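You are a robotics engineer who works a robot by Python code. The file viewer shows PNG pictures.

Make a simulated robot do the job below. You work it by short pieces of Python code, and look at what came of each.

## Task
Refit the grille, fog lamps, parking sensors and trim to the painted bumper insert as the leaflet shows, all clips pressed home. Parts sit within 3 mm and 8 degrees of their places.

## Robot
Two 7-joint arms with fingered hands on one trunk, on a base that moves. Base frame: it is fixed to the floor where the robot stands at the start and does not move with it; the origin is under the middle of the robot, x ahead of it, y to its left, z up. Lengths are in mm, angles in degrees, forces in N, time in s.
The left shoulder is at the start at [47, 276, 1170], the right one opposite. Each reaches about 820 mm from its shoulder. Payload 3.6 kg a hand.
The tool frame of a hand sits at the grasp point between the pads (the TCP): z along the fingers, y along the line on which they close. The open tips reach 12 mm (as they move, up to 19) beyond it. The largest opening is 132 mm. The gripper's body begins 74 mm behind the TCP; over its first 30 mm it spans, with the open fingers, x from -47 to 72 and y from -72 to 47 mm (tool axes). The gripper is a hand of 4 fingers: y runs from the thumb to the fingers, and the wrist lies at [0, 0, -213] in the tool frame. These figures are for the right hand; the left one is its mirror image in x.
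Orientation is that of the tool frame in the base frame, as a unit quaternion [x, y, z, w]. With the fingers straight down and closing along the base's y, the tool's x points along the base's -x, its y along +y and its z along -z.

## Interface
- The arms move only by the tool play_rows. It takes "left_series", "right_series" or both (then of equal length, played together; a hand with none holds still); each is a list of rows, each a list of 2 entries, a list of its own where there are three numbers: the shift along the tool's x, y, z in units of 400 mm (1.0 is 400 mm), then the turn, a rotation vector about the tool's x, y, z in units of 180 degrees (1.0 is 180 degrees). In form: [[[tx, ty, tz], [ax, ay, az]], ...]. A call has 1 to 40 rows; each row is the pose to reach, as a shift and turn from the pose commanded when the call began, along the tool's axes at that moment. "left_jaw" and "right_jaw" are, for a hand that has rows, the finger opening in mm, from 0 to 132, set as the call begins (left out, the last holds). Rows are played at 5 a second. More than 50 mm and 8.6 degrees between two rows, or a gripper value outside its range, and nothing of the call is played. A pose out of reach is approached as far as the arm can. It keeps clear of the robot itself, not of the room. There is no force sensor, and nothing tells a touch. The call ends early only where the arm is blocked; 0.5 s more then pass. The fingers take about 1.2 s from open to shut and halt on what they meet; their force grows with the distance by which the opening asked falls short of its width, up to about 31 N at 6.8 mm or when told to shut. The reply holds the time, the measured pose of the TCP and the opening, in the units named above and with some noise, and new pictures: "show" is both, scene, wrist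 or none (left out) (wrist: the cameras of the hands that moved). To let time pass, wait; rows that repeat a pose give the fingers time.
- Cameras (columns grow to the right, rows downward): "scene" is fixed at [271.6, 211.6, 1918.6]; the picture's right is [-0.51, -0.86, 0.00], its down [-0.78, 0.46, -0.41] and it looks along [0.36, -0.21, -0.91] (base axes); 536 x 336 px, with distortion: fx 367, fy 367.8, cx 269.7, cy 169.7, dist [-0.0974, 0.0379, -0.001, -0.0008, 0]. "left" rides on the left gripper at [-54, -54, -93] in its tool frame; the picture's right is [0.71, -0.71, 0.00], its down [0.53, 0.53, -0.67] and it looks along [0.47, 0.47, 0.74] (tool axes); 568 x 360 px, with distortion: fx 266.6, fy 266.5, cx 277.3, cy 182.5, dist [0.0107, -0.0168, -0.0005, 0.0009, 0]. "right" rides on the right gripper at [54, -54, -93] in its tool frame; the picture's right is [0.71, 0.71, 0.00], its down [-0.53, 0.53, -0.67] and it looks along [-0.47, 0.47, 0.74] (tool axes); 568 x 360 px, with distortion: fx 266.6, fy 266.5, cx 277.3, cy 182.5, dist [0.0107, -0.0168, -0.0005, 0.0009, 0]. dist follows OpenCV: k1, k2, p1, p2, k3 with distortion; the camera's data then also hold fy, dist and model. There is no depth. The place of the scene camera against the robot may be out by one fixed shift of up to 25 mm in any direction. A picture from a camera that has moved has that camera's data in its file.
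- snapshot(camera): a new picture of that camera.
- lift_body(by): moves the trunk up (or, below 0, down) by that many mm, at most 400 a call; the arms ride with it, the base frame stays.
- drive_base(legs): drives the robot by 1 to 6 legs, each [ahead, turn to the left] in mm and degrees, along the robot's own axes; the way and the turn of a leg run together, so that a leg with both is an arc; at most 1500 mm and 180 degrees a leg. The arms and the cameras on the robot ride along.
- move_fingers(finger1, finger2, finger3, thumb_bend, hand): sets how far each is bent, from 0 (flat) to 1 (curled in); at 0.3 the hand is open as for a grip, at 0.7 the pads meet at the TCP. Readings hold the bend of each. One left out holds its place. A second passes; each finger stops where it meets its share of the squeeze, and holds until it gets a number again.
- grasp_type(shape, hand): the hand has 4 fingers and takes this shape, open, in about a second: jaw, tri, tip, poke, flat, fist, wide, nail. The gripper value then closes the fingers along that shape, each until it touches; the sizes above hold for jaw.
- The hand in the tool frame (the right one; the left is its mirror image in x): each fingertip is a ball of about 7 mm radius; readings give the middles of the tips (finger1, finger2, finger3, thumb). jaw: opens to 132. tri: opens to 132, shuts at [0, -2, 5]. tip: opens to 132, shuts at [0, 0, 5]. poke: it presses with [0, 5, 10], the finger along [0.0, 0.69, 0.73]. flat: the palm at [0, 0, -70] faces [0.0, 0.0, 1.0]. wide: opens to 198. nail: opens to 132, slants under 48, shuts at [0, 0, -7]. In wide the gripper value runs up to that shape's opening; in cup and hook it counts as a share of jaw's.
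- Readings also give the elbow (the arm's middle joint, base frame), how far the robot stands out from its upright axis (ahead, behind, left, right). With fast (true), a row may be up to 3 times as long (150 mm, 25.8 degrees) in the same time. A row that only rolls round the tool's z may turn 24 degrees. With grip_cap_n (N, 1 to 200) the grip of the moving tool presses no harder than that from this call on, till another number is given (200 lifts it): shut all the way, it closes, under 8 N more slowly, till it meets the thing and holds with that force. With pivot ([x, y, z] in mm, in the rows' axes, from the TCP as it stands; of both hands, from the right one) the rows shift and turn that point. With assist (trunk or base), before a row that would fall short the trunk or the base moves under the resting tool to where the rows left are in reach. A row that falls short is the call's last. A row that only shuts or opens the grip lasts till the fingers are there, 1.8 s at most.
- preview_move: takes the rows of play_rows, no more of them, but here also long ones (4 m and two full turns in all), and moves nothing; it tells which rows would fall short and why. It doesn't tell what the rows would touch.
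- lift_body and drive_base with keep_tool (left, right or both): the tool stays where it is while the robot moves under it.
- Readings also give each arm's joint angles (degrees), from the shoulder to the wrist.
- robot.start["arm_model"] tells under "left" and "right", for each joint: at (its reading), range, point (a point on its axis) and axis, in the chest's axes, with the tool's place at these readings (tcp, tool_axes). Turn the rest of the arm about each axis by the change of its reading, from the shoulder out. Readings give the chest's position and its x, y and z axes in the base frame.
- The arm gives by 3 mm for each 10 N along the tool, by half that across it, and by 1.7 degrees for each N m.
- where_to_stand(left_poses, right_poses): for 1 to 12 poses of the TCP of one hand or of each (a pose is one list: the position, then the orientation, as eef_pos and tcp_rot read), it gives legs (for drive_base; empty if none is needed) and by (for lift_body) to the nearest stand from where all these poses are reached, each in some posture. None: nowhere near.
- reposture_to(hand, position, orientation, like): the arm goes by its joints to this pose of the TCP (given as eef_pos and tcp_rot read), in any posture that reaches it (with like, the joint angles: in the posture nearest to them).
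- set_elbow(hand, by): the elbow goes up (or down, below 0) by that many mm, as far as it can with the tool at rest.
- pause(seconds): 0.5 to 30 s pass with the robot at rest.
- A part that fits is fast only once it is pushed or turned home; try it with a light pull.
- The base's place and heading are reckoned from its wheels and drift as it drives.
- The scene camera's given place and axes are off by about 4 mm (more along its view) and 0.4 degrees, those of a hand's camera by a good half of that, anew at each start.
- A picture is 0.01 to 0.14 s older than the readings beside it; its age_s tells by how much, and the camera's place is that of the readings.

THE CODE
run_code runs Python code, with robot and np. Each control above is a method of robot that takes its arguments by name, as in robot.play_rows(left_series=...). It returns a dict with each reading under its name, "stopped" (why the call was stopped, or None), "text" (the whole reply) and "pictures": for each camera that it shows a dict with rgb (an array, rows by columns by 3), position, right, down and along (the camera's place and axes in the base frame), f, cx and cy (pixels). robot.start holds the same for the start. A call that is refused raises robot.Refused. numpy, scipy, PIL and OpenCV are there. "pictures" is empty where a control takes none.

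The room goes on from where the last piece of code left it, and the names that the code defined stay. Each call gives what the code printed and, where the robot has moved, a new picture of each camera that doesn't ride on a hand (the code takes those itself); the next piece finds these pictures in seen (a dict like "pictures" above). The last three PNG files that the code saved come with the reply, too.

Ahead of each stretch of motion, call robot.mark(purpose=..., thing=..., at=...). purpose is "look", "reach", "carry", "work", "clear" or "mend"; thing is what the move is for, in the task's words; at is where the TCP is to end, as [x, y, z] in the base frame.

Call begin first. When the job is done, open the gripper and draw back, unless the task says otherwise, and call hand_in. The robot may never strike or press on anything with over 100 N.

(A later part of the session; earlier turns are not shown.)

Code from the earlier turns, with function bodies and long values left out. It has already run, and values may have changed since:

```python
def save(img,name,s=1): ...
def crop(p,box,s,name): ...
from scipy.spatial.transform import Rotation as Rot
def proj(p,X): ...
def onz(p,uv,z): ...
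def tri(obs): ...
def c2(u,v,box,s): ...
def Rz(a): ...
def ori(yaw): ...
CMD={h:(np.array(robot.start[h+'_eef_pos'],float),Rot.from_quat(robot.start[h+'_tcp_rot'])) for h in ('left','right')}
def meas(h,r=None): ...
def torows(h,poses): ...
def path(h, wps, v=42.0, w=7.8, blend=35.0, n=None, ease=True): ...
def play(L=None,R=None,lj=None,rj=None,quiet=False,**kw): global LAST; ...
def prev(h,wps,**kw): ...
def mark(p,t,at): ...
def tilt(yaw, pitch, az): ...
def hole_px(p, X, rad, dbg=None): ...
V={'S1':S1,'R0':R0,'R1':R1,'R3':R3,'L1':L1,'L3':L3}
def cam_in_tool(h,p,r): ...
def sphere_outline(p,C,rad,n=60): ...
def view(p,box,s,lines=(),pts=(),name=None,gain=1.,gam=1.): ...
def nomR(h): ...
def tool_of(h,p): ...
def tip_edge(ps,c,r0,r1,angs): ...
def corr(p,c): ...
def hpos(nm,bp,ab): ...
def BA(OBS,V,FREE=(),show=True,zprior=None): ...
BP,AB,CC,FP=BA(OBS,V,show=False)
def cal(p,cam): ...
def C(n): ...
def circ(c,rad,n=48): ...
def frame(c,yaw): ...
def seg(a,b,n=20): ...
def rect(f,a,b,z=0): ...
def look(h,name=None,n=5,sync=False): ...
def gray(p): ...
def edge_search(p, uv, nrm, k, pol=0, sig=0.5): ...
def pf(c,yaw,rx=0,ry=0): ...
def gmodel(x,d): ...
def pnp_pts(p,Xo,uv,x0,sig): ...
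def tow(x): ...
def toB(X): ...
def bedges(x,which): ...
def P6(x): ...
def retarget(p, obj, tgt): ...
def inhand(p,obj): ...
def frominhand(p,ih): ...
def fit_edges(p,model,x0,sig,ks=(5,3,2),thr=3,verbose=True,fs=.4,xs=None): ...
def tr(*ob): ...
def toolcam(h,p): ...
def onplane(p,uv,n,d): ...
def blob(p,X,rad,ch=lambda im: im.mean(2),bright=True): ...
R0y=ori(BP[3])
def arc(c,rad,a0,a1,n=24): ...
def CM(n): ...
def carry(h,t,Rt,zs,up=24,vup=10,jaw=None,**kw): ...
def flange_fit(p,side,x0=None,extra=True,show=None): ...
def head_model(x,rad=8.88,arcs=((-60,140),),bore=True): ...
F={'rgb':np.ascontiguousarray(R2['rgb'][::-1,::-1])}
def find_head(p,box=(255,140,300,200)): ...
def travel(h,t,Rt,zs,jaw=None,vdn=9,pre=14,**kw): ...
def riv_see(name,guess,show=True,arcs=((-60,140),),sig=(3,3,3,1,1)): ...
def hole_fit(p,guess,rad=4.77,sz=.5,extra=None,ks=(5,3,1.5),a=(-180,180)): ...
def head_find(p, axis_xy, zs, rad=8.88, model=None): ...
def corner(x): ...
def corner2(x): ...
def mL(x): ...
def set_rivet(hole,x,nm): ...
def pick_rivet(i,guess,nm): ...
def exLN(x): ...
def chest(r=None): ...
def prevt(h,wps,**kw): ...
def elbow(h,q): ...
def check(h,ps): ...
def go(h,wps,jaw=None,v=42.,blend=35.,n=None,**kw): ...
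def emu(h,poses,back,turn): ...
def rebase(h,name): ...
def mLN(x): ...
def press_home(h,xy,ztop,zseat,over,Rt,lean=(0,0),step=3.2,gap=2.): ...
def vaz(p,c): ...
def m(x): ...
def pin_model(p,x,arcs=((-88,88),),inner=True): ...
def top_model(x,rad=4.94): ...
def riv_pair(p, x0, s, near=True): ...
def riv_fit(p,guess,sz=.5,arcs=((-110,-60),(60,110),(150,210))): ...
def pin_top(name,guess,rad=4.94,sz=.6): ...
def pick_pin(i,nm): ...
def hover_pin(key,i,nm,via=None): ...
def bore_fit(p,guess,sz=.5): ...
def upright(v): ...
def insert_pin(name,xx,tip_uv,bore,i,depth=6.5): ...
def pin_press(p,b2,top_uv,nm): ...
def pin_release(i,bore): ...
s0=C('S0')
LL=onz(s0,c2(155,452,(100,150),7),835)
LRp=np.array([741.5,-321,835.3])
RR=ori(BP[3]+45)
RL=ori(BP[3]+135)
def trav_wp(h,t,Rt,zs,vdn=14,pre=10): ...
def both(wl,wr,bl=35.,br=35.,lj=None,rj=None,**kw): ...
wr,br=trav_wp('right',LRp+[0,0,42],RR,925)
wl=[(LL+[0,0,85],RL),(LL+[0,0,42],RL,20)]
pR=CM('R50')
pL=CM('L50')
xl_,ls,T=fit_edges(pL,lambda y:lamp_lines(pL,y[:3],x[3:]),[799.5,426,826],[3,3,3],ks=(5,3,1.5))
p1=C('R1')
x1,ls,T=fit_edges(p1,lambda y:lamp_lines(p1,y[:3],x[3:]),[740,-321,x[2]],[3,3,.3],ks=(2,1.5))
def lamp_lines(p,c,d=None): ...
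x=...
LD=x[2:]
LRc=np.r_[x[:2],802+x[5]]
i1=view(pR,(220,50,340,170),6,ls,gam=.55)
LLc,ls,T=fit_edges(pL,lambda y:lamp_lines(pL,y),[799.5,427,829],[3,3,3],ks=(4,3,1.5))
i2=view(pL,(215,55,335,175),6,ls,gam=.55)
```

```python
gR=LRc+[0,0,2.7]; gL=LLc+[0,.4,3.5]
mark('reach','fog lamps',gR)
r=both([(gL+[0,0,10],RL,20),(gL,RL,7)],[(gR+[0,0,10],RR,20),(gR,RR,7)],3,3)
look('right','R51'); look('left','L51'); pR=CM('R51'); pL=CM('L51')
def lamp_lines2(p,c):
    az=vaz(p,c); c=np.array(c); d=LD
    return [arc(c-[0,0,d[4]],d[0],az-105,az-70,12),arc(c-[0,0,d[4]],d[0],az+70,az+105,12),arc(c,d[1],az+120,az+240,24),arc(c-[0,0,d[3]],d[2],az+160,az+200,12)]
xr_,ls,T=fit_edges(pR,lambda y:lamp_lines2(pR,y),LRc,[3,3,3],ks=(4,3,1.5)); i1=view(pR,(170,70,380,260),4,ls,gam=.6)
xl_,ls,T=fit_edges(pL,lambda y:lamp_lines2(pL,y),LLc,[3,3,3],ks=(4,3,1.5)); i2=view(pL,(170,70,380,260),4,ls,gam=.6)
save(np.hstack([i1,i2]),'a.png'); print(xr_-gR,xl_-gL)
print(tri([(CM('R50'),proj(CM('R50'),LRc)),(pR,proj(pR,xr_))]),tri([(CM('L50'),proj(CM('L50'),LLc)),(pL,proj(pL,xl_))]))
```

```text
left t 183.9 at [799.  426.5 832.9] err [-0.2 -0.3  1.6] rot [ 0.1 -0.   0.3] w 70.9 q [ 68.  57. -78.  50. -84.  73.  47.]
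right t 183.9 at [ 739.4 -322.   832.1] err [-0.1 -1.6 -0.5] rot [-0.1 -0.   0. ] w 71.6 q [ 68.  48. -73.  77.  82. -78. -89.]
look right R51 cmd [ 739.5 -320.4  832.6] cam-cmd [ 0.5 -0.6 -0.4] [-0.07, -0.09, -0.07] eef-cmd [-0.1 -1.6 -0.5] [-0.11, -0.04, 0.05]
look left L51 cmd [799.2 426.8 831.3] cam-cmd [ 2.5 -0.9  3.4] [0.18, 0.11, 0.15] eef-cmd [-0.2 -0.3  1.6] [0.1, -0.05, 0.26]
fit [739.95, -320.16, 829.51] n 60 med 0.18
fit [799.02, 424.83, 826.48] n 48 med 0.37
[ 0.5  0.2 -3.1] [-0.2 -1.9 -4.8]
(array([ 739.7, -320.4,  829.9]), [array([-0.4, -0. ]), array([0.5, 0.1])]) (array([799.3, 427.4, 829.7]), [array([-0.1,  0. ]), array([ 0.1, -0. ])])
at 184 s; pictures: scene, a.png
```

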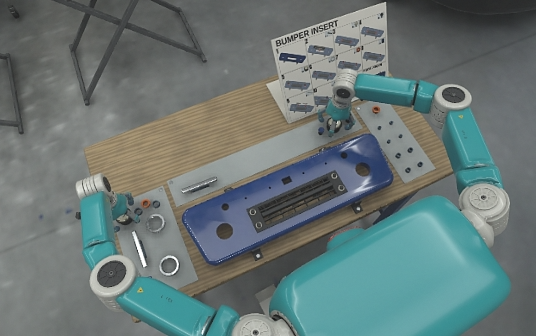

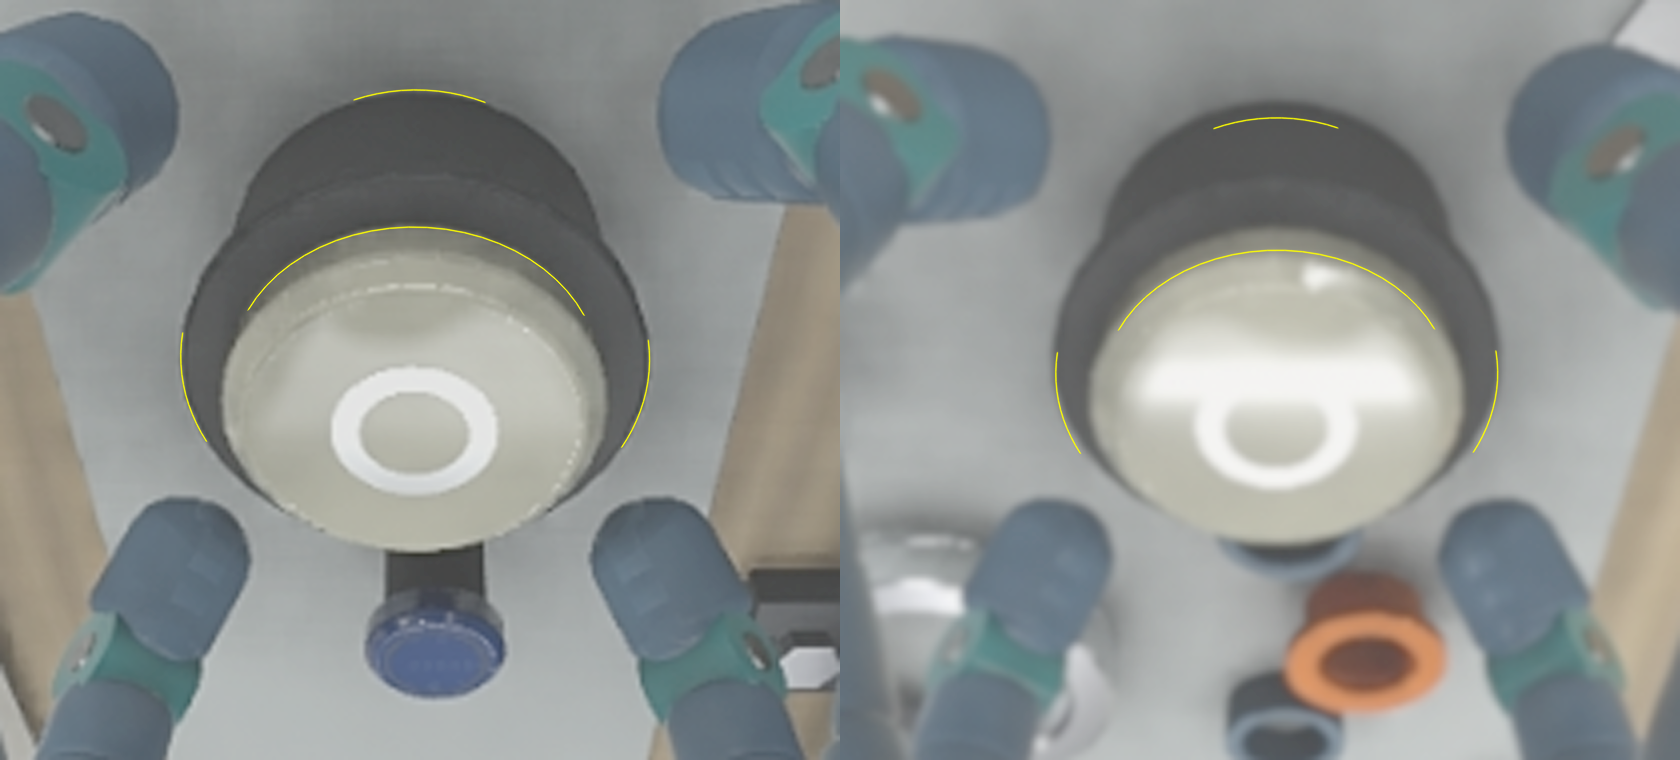

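```python
xl_,ls,T=fit_edges(pL,lambda y:lamp_lines2(pL,y),[799.1,427.3,825.5],[3,3,3],ks=(2.5,1.5)); print(xl_-gL)
view(pL,(170,70,380,260),4,ls,gam=.6,name='b.png')
assert np.linalg.norm(xl_-gL)<8
gL2=xl_+[0,0,3.]; gR2=xr_+[0,0,2.7]
r=play(L=[(gL2,RL),(gL2,RL)],R=[(gR2,RR),(gR2,RR)],quiet=True)
r=play(L=[CMD['left']],R=[CMD['right']],lj=48,rj=48,grip_cap_n=12)
print(r['right_fingertips'],r['left_fingertips'])
look('right','R52'); look('left','L52'); pR=CM('R52'); pL=CM('L52')
xr_,ls,T=fit_edges(pR,lambda y:lamp_lines2(pR,y),gR2-[0,0,2.7],[3,3,3],ks=(2.5,1.5)); i1=view(pR,(170,70,380,260),4,ls,gam=.6)
xl_,ls,T=fit_edges(pL,lambda y:lamp_lines2(pL,y),gL2-[0,0,3],[3,3,3],ks=(2.5,1.5)); i2=view(pL,(170,70,380,260),4,ls,gam=.6)
save(np.hstack([i1,i2]),'a.png'); print(xr_-gR2,xl_-gL2)
```

```text
fit [799.24, 427.34, 826.6] n 60 med 0.2
[ 0.   0.6 -4.7]
left t 186.2 at [799.4 427.5 831.1] err [0.2 0.2 1.5] rot [0.  0.1 0.3] w 47.5 q [ 67.  57. -78.  50. -84.  73.  47.]
right t 186.2 at [ 739.4 -321.3  831.3] err [-0.6 -1.1 -0.9] rot [-0.1 -0.   0. ] w 47.0 q [ 68.  48. -73.  77.  82. -78. -89.]
[[27.8, 0.3, 3.8], [-0.2, 27.9, 3.8], [-28.6, -0.7, 4.4], [0.0, -28.3, 3.5]] [[-28.1, 0.4, 3.4], [-0.2, 27.8, 4.4], [27.5, -0.1, 4.5], [-0.3, -28.1, 3.7]]
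look right R52 cmd [ 740.  -320.2  832.2] cam-cmd [-0.7 -0.6  0.4] [-0.12, -0.03, 0.07] eef-cmd [-0.6 -1.1 -0.9] [-0.11, -0.04, 0.05]
look left L52 cmd [799.2 427.3 829.6] cam-cmd [0.1 1.  3.6] [0.1, 0.05, 0.08] eef-cmd [0.2 0.2 1.5] [0.05, 0.1, 0.26]
fit [739.64, -321.26, 831.92] n 31 med 0.5
fit [799.48, 427.98, 829.92] n 34 med 0.31
[-0.3 -1.1 -0.3] [0.2 0.6 0.3]
at 186 s; pictures: scene, b.png, a.png
```

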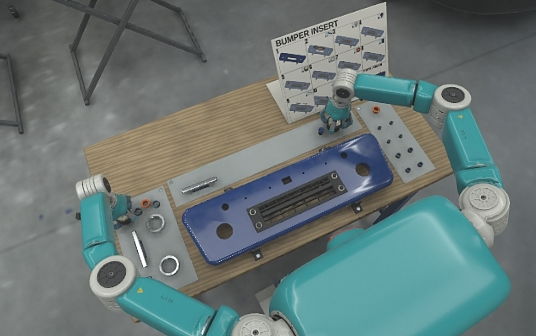

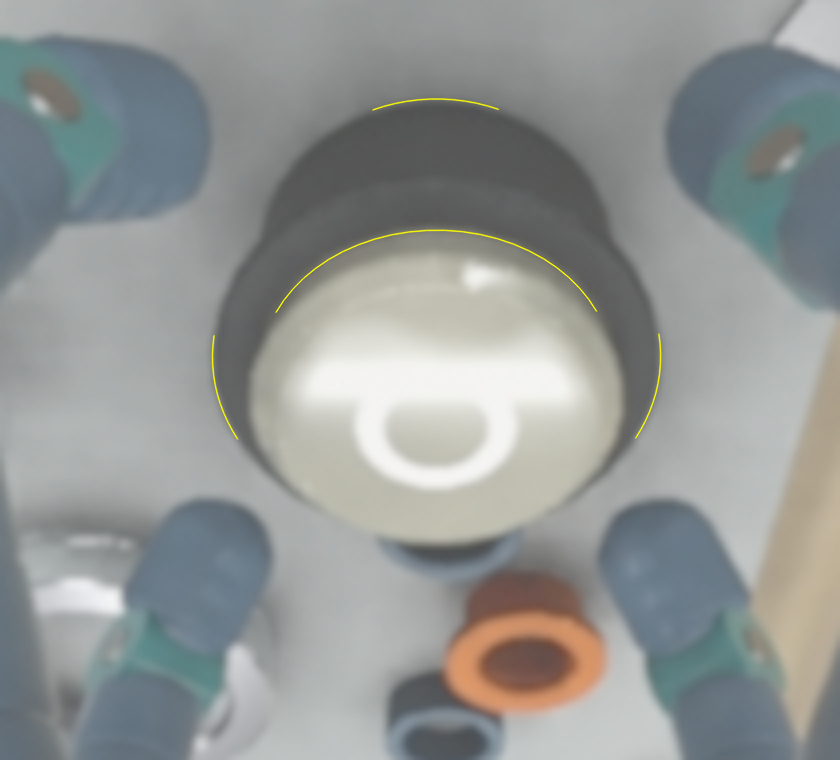

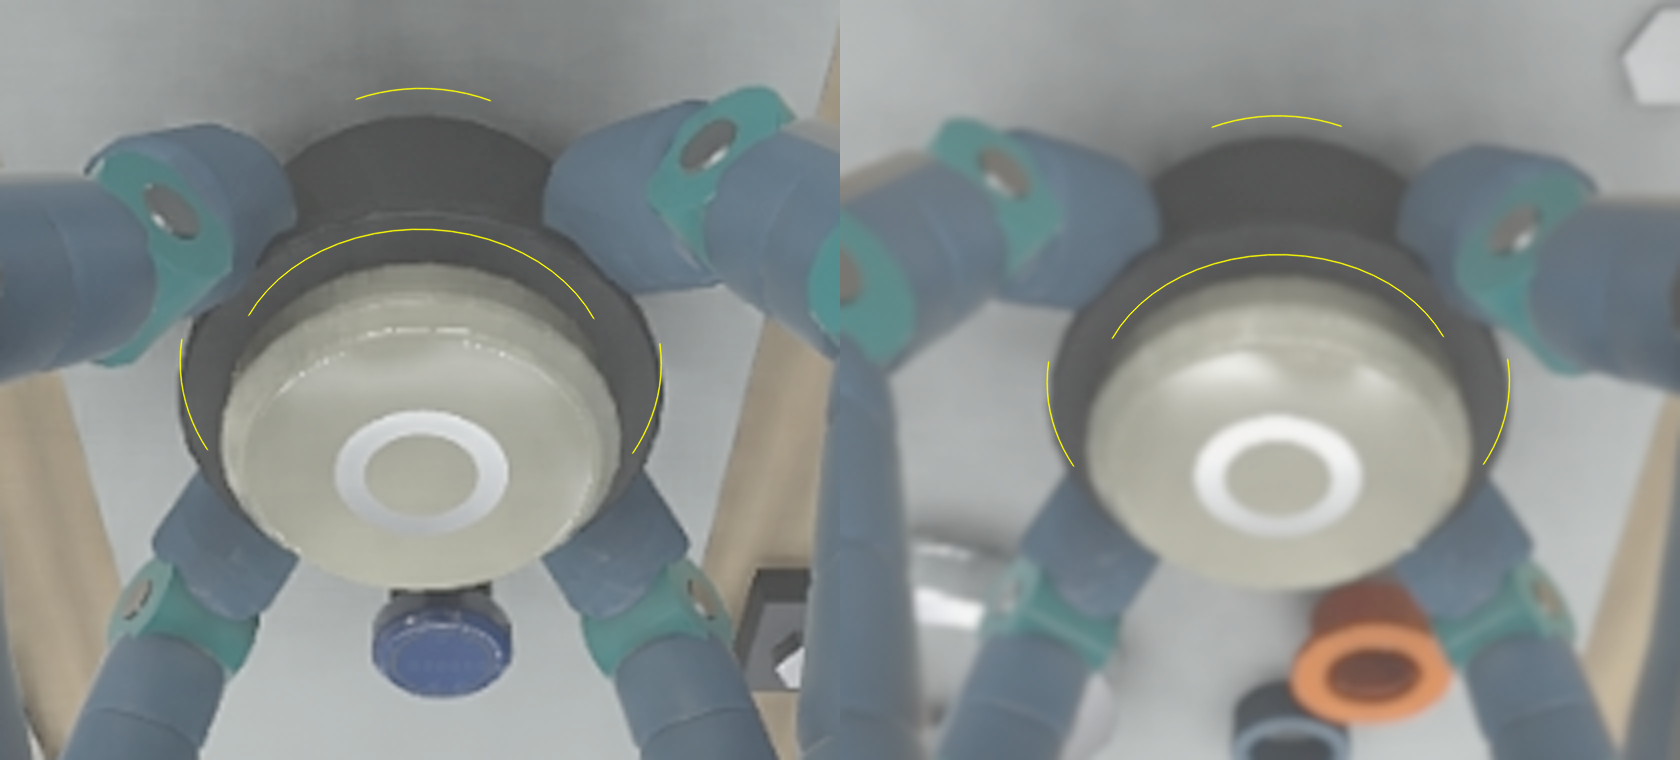

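```python
def carry_wp(h,t,Rt,zs,up=15,vup=12):
    a,Ra=CMD[h]; t=np.array(t,float)
    return [(a+[0,0,up],Ra,vup),(np.r_[a[:2],max(zs,a[2]+up+8)],Ra,35),(np.r_[t[:2],max(zs,t[2]+8)],Rt),(t,Rt,14)],[4,30,min(25,max(zs-t[2],8))]
HR=np.array([542.6,-287.0,860.3]); HL=hpos('lampL',BP,AB)
wr,br=carry_wp('right',HR+[0,0,50],RR,928); wl,bl=carry_wp('left',HL+[0,0,50],RL,928)
mark('carry','fog lamps',HR+[0,0,15])
r=both(wl,wr,bl,br)
print(r['right_fingertips'],r['left_fingertips'])
look('right','R53'); look('left','L53'); pR=CM('R53'); pL=CM('L53')
view(pR,(100,0,460,260),4,[proj(pR,circ(HR,24))],name='r.png',gam=.7); view(pL,(100,0,460,260),4,[proj(pL,circ(HL,24))],name='l.png',gam=.7);
```

```text
left t 189.5 at [589.4 180.1 910.5] err [ 0.1 -1.1  0.6] rot [ 0.1 -0.   0.3] w 47.8 q [ 77.  65. -80. 126. -94.  79. 119.]
right t 189.5 at [ 543.2 -288.1  910.4] err [ 0.6 -1.1  0.1] rot [-0.1 -0.   0. ] w 44.8 q [ 66.  68. -69. 132.  82. -84. -54.]
[[30.6, -1.0, 5.0], [0.3, 30.1, 4.5], [-30.0, 0.6, 4.9], [-0.4, -29.9, 5.8]] [[-29.3, 0.0, 4.7], [0.4, 28.9, 5.0], [29.2, 0.0, 4.7], [-0.5, -30.8, 5.4]]
look right R53 cmd [ 542.6 -287.   910.3] cam-cmd [ 0.2  0.3 -1.4] [-0.06, -0.17, 0.04] eef-cmd [ 0.6 -1.1  0.1] [-0.11, -0.04, 0.05]
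look left L53 cmd [589.3 181.2 909.9] cam-cmd [-0.2 -0.6  3.1] [0.2, 0.13, 0.2] eef-cmd [ 0.1 -1.1  0.6] [0.1, -0.05, 0.26]
at 189 s; pictures: scene, r.png, l.png
```

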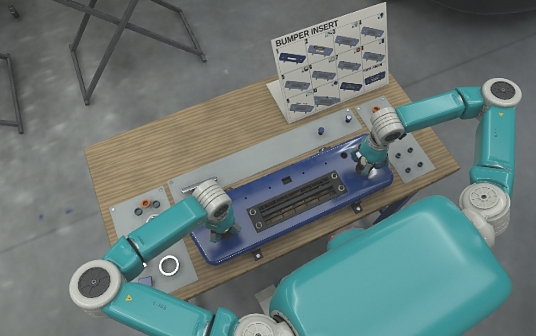

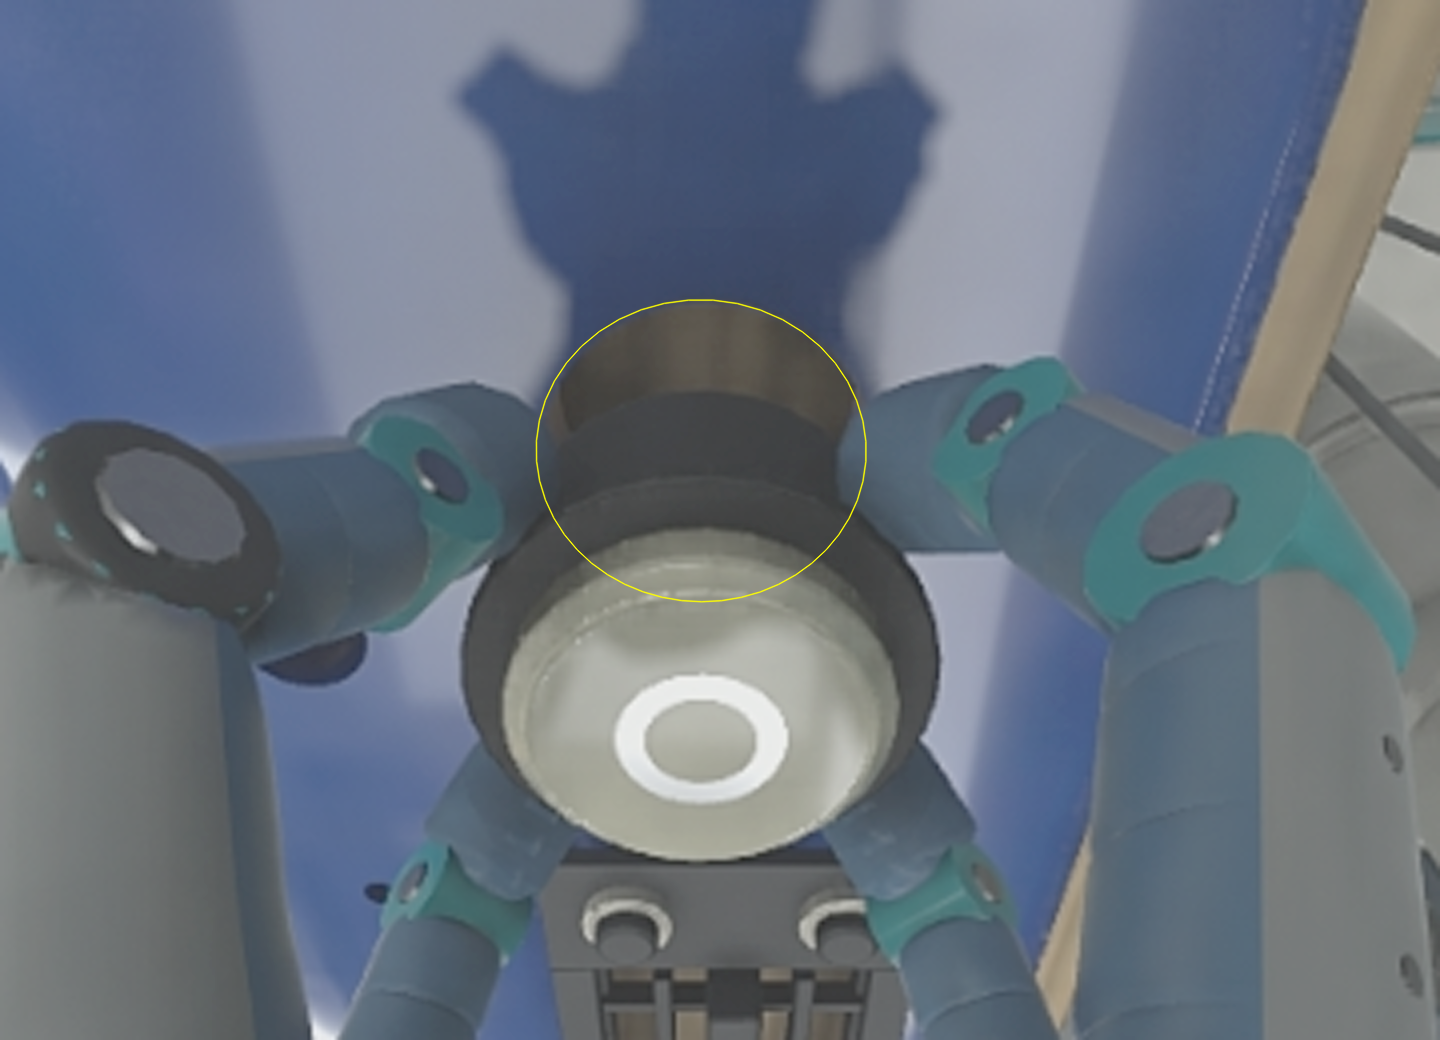

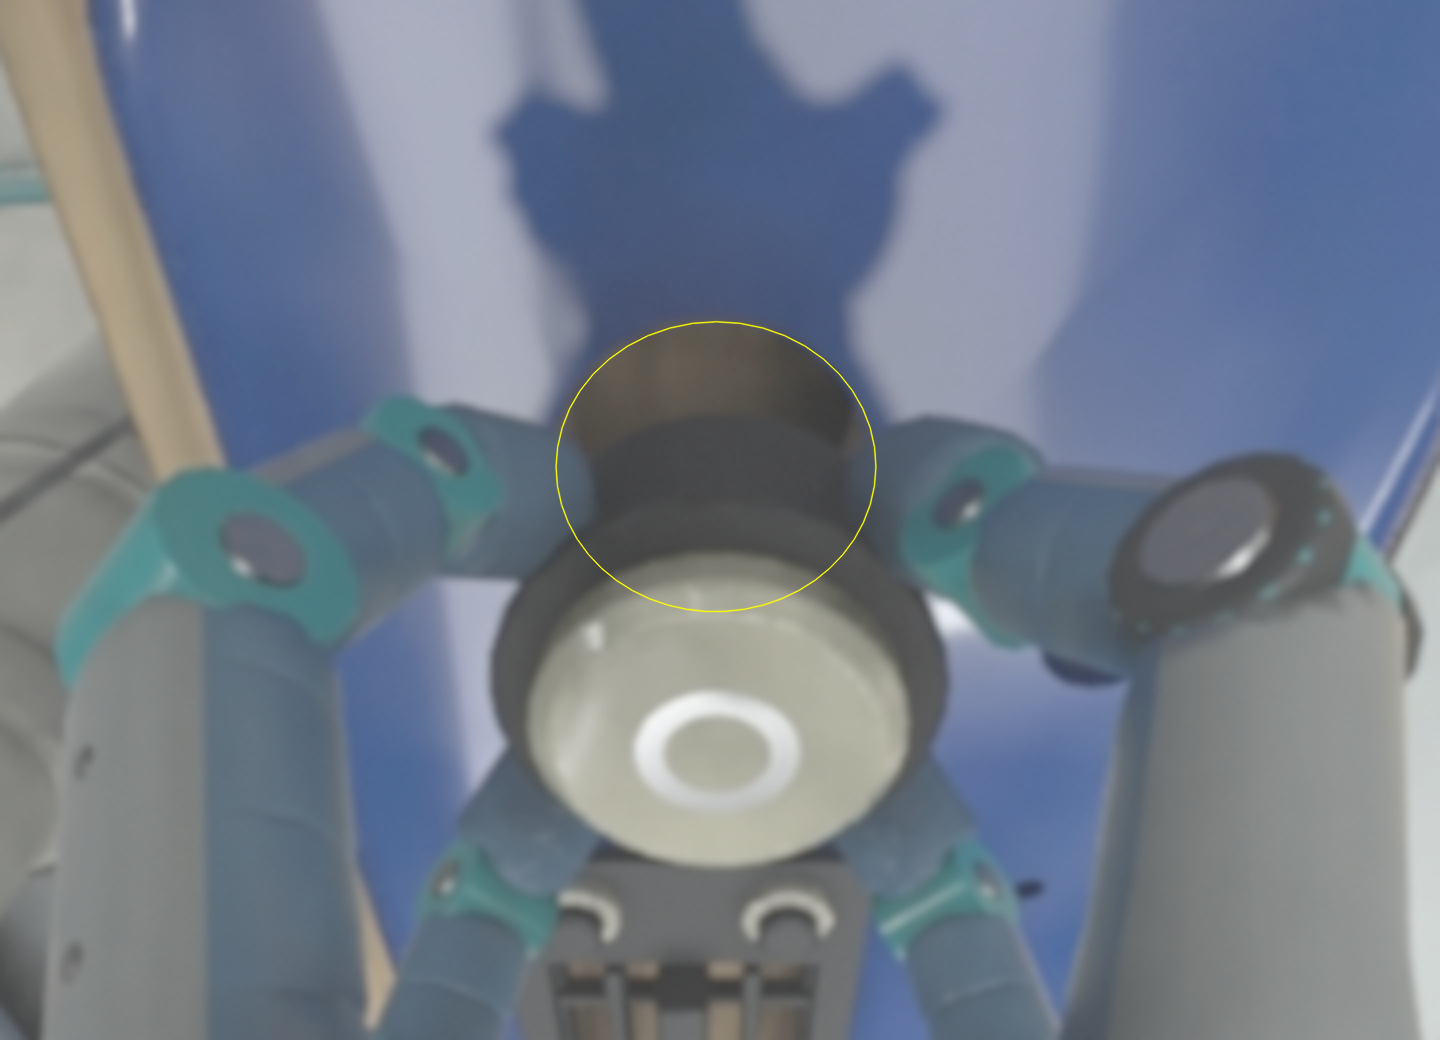

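```python
def ringmark(p,c,d): return [circ(np.array(c)+[0,0,d[0]],d[1],30),circ(np.array(c)+[0,0,d[0]],d[2],24)]
pp=CM('R51'); RM,ls,T=fit_edges(pp,lambda d:ringmark(pp,[739.95,-320.16,829.51],d),[8,8.7,5.8],[2,1,1],ks=(4,2,1.5))
def lamp_tilt(p,x):
    c=np.array(x[:3]); M=Rot.from_euler('xy',x[3:5],degrees=True)
    return [c+M.apply(l-c) for l in lamp_lines2(p,c)+ringmark(p,c,RM)]
def lamphole(p,x,s):
    f=pf(x[:3],x[3]); az=vaz(p,x[:3])
    return [arc(x[:3],24.1,az+120,az+240,30),f(seg((-30,-s*83,4),(25,-s*83,4),20)),f(circ((68,-s*97,0),3.1,16)),f(arc((68,-s*30,0),11.5,-s*90-60,-s*90+60,12))]
OUT={}; ims=[]
for h,p,Hh,s in (('right',pR,HR,-1),('left',pL,HL,1)):
    a=CMD[h][0]
    xl_,l1,T=fit_edges(p,lambda x:lamp_tilt(p,x),np.r_[a+[0,0,3],0,0],[3,3,3,3,3],ks=(4,2.5,1.5))
    xh,l2,T=fit_edges(p,lambda x:lamphole(p,x,s),np.r_[Hh,-5.7],[3,3,2,.3],ks=(3,2,1.5))
    bot=pf(xl_[:3],0,*xl_[3:])((0,0,-LD[3])); print(h,'lamp-tcp',xl_[:3]-a,'bottom-hole',bot-xh[:3])
    OUT[h]=(xl_,xh,bot); ims.append(view(p,(150,60,410,250),3.2,l1+[(l,2) for l in l2],gam=.6))
save(np.hstack(ims),'a.png')
```

```text
fit [7.95, 9.08, 5.97] n 54 med 0.09
fit [542.44, -286.52, 911.57, 0.85, -0.53] n 114 med 0.1
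fit [541.78, -286.6, 860.49, -5.75] n 77 med 0.21
right lamp-tcp [-0.2  0.5  1.3] bottom-hole [ 0.9  0.5 23.2]
fit [589.4, 180.15, 911.13, -0.11, -1.04] n 112 med 0.11
fit [588.5, 181.07, 858.5, -5.73] n 75 med 0.22
left lamp-tcp [ 0.1 -1.1  1.2] bottom-hole [ 1.4 -1.  24.7]
at 189 s; pictures: a.png
```

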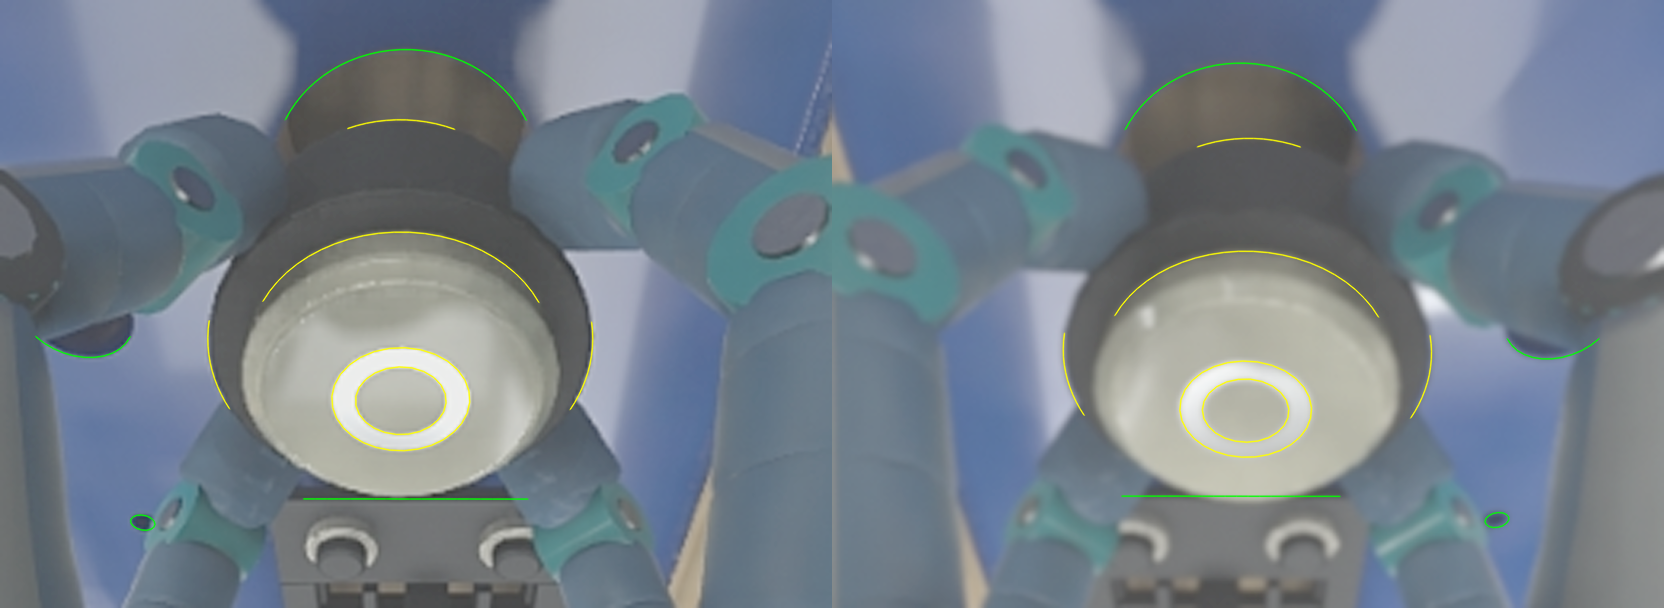

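```python
T_={}
for h in OUT:
    xl_,xh,bot=OUT[h]; a=CMD[h][0]; T_[h]=np.r_[a[:2]-(bot-xh[:3])[:2],xh[2]+15.5]
mark('carry','fog lamps',T_['right'])
r=both([(T_['left']+[0,0,16],RL,10),(T_['left'],RL,5)],[(T_['right']+[0,0,16],RR,10),(T_['right'],RR,5)],2,2)
look('right','R54'); look('left','L54'); ims=[]; okk=True
for h,n in (('right','R54'),('left','L54')):
    p=CM(n); a=CMD[h][0]; g=OUT[h][0].copy(); g[:3]+=a-V[n[0]+'53']['cmd'][0]
    x,l1,T=fit_edges(p,lambda x:lamp_tilt(p,x),g,[3,3,3,3,3],ks=(4,2.5,1.5)); print(h,x-g); okk&=np.linalg.norm(x[:3]-g[:3])<2
    ims.append(view(p,(150,60,410,250),3.2,l1,gam=.6))
save(np.hstack(ims),'a.png')
if okk:
    r=play(L=[CMD['left']],R=[CMD['right']],lj=66,rj=66)
    look('right','R55'); look('left','L55'); ims=[]
    for h,n in (('right','R55'),('left','L55')):
        p=CM(n); ims.append(view(p,(150,30,410,220),3.2,[proj(p,l) for l in lamp_lines2(p,OUT[h][1][:3]+[0,0,3])[:3]+ringmark(p,OUT[h][1][:3]+[0,0,3],RM)],gam=.6))
    save(np.hstack(ims),'b.png')
```

```text
left t 191.4 at [588.  182.5 874.4] err [0.1 0.3 0.4] rot [ 0.1 -0.   0.3] w 50.2 q [ 74.  63. -83. 125. -99.  75. 120.]
right t 191.4 at [ 540.9 -287.   875.6] err [-0.8  0.5 -0.4] rot [-0.1 -0.   0. ] w 45.1 q [ 63.  66. -72. 131.  77. -82. -54.]
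look right R54 cmd [ 541.7 -287.5  876. ] cam-cmd [-2.  0. -0.] [-0.03, -0.04, 0.05] eef-cmd [-0.8  0.5 -0.4] [-0.11, -0.04, 0.05]
look left L54 cmd [587.9 182.2 874. ] cam-cmd [ 0.3 -1.   2.9] [0.13, 0.05, 0.12] eef-cmd [0.1 0.3 0.4] [0.1, -0.05, 0.26]
fit [541.57, -286.78, 877.43, -0.89, -0.21] n 103 med 0.1
right [ 0.   0.2  0.2 -1.7  0.3]
fit [588.25, 181.04, 874.98, 2.28, 1.02] n 39 med 0.57
left [ 0.3 -0.1 -0.2  2.4  2.1]
left t 192.6 at [587.7 182.5 874.3] err [-0.2  0.3  0.3] rot [ 0.1 -0.   0.3] w 66.2 q [ 74.  63. -83. 125. -99.  75. 120.]
right t 192.6 at [ 540.8 -286.9  875.8] err [-0.9  0.6 -0.2] rot [-0.1 -0.   0. ] w 64.6 q [ 63.  66. -72. 131.  77. -82. -54.]
look right R55 cmd [ 541.7 -287.5  876. ] cam-cmd [-2.   0.2  0.3] [-0.02, -0.04, 0.06] eef-cmd [-0.9  0.6 -0.2] [-0.11, -0.04, 0.05]
look left L55 cmd [587.9 182.2 874. ] cam-cmd [ 0.1 -1.   2.8] [0.15, 0.07, 0.1] eef-cmd [-0.2  0.3  0.3] [0.1, -0.05, 0.26]
at 193 s; pictures: scene, a.png, b.png
```

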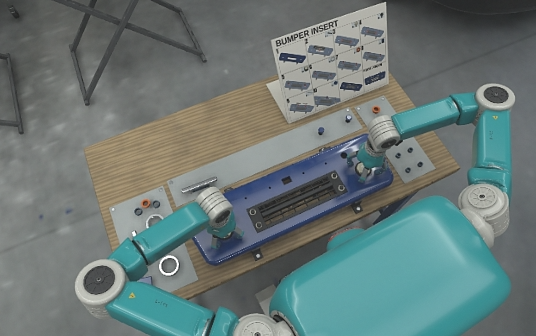

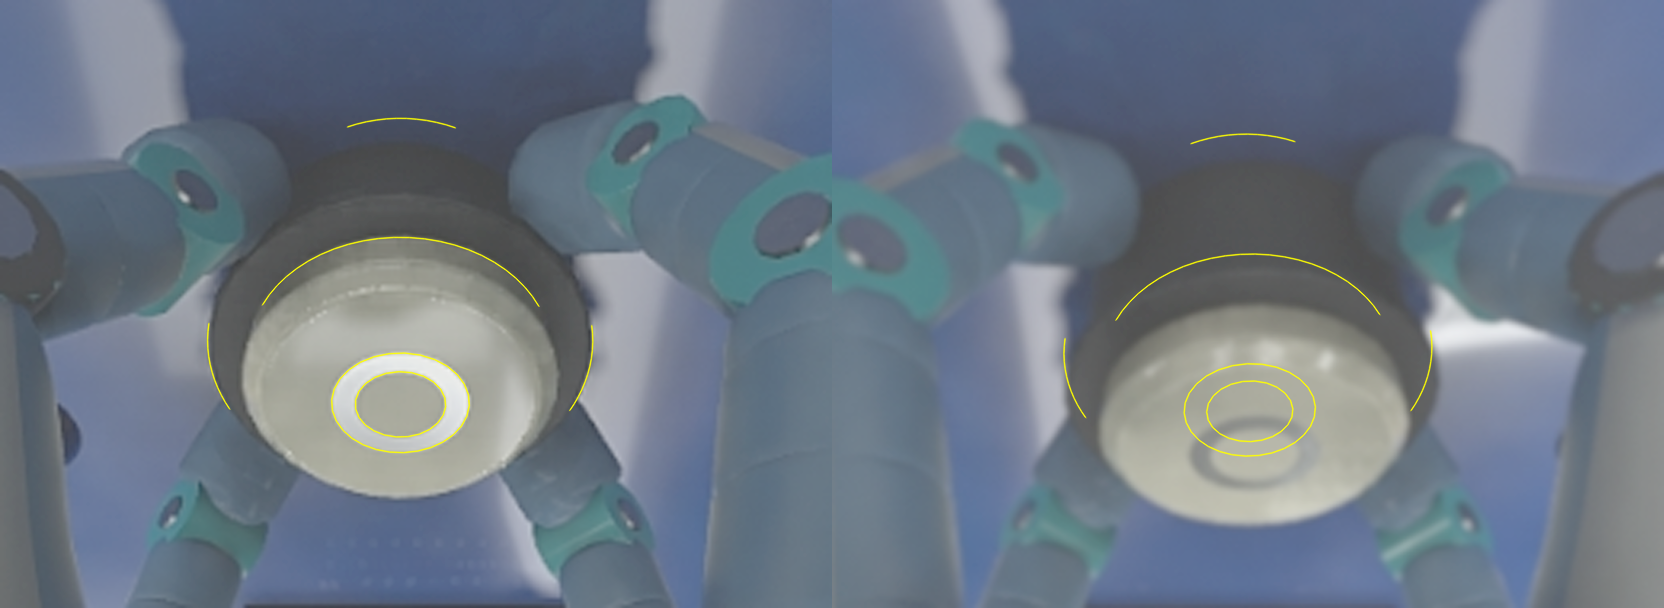

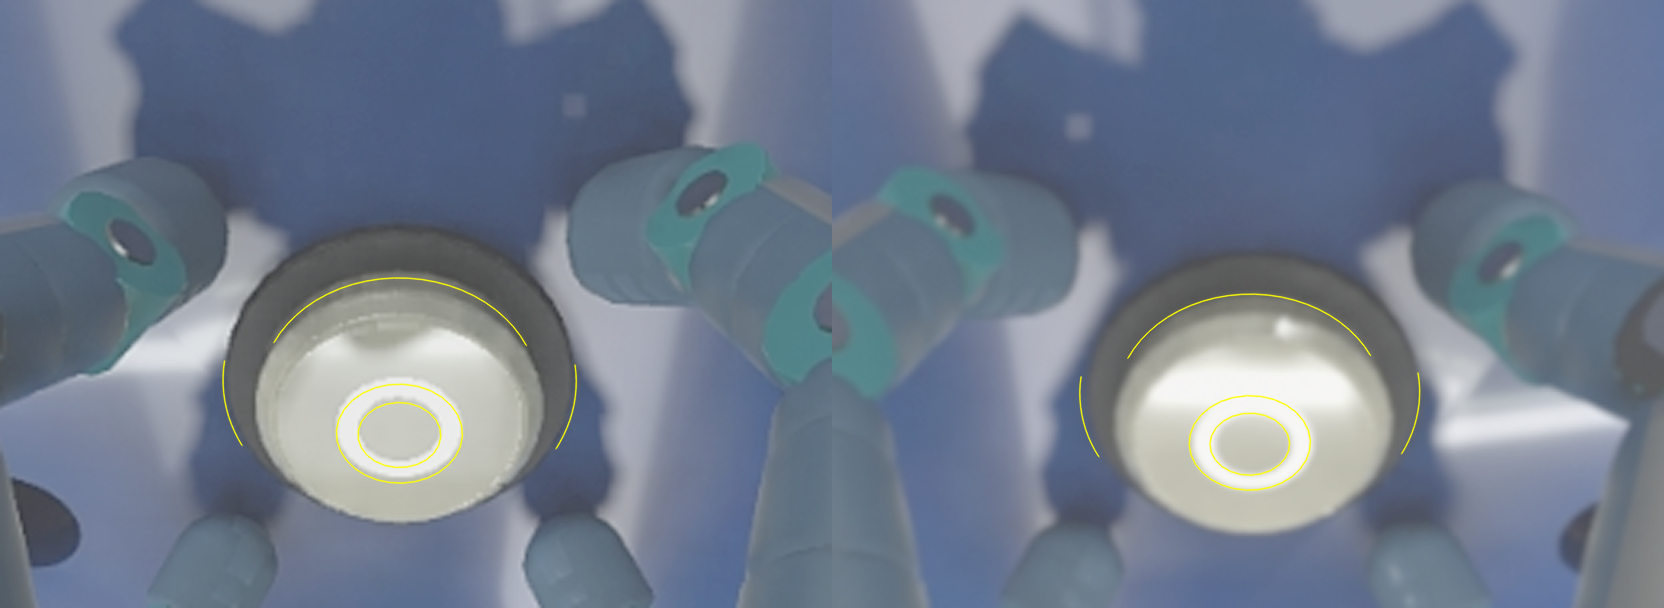

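```python
SE={}
for h,n in (('right','R55'),('left','L55')):
    p=CM(n); g=OUT[h][1][:3]+[0,0,2.5]
    x,l1,T=fit_edges(p,lambda x:[l for k,l in enumerate(lamp_tilt(p,x)) if k!=3],np.r_[g,0,0],[3,3,3,1,1],ks=(3,2,1.5)); print(h,x[:3]-OUT[h][1][:3]); SE[h]=x[:3]
def press_rows(h,xy,ztop,zseat,over,Rt,n):
    top=CMD[h][0]; zend=zseat+13.7-over
    return [CMD[h]]+[(np.r_[xy[:2],top[2]+(zend-top[2])*k/n],Rt) for k in range(1,n+1)]
zt={h:OUT[h][1][2]+10.5 for h in OUT}
tp={h:np.r_[OUT[h][1][:2],zt[h]+13.7+2.5] for h in OUT}
mark('work','fog lamps',tp['right']-[0,0,10])
r=both([(tp['left'],RL,8)],[(tp['right'],RR,8)],quiet=True)
rl=press_rows('left',tp['left'],zt['left'],zt['left'],8,RL,4); rr=press_rows('right',tp['right'],zt['right'],zt['right'],8,RR,4)
r=play(L=rl,R=rr,lj=0,rj=0,grip_cap_n=12); print(r['right_fingertips'],r['left_fingertips'])
look('right','R56'); look('left','L56')
save(np.hstack([view(CM(n),(150,30,410,220),3.2,gam=.6) for n in('R56','L56')]),'b.png')
```

```text
fit [541.74, -287.14, 862.72, -0.13, 0.26] n 102 med 0.12
right [-0.  -0.5  2.2]
fit [588.94, 180.24, 860.47, 0.15, 0.15] n 96 med 0.19
left [ 0.4 -0.8  2. ]
left t 199.4 at [589.2 180.2 884.4] err [ 0.7 -0.9  9.7] rot [-0.1 -0.7  0.1] w 0.0 q [ 74.  63. -83. 125. -99.  76. 120.]
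right t 199.4 at [ 542.9 -287.1  884.2] err [ 1.1 -0.5  7.5] rot [ 0.  -0.7  0.1] w 0.0 q [ 64.  66. -72. 131.  77. -82. -54.]
[[6.0, 0.8, 6.7], [0.1, 5.8, 5.8], [-6.4, -0.2, 5.7], [0.3, -5.5, 6.4]] [[-6.2, -0.7, 5.5], [0.0, 5.6, 5.0], [5.8, -0.5, 6.5], [-0.4, -5.2, 5.5]]
look right R56 cmd [ 541.8 -286.6  876.7] cam-cmd [-1.9  1.5  7.9] [-0.04, -0.83, 0.05] eef-cmd [ 1.1 -0.5  7.5] [0.02, -0.72, 0.09]
look left L56 cmd [588.5 181.1 874.7] cam-cmd [ 0.  -1.2 11.6] [-0.11, -0.62, 0.18] eef-cmd [ 0.7 -0.9  9.7] [-0.09, -0.72, 0.11]
at 199 s; pictures: scene, b.png
```

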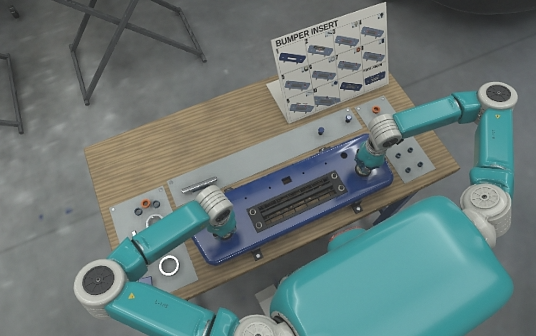

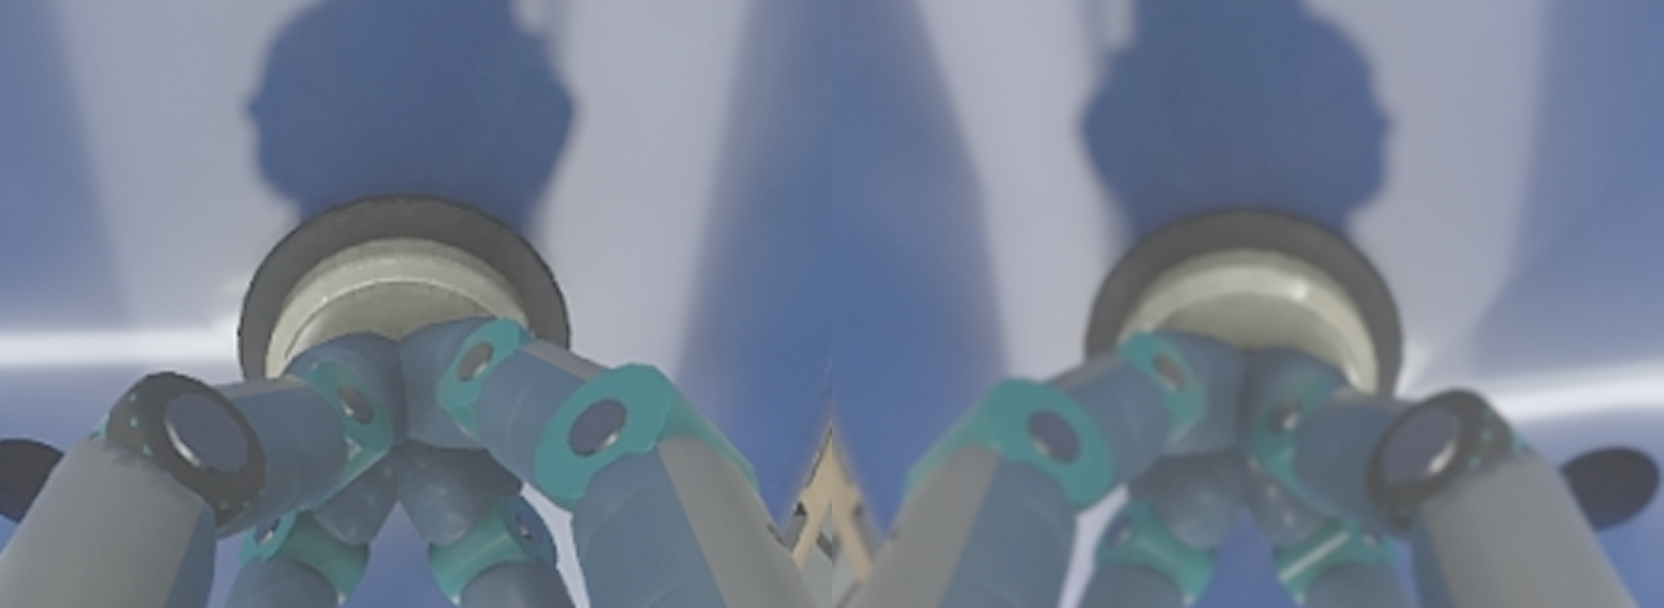

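```python
LAMP={h:(OUT[h][1][:3]*[1,1,1]+np.r_[SE[h][:2],OUT[h][1][2]])/2 for h in SE}; print(LAMP)
s0=C('S0')
ORR=onz(s0,c2(769,195,(280,85),8),818); print(ORR)
RG2=np.array([593.,371.,813]); RG1=np.array([733.5,354.,813])
wl,bl=trav_wp('left',RG2+[0,0,50],RL,915)
wr,br=trav_wp('right',ORR+[0,0,85],R0y,925)
mark('reach','chrome ring 1',RG2)
r=both(wl,wr,bl,br,lj=78,rj=44)
look('right','R57'); look('left','L57'); pR=CM('R57'); pL=CM('L57')
view(pR,(150,0,410,200),4,[proj(pR,circ(ORR,15))],name='r.png',gam=.7); view(pL,(100,0,460,260),4,[proj(pL,circ(RG2,28))],name='l.png',gam=.9);
crop(F,(255,178,290,202),22,'b.png')
```

```text
{'right': array([ 541.8, -286.9,  860.5]), 'left': array([588.7, 180.7, 858.5])}
[ 717.5 -489.4  818. ]
left t 202.1 at [592.9 371.3 864.2] err [-0.1  0.3  1.2] rot [-0.  -0.   0.1] w 77.9 q [ 64.  90. -85. 119. -94.  64.  85.]
right t 202.1 at [ 716.  -490.5  902.6] err [-1.5 -1.1 -0.4] rot [-0.3 -0.1  0.1] w 44.2 q [ 66.  68. -68.  77.  90. -82. -64.]
look right R57 cmd [ 717.5 -489.4  903. ] cam-cmd [-0.4 -0.9  0.1] [-0.32, -0.03, -0.05] eef-cmd [-1.5 -1.1 -0.4] [-0.35, -0.1, 0.06]
look left L57 cmd [593. 371. 863.] cam-cmd [0.2 1.  2.2] [0.04, 0.07, 0.18] eef-cmd [-0.1  0.3  1.2] [-0.0, -0.0, 0.11]
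at 202 s; pictures: scene, r.png, l.png, b.png
```

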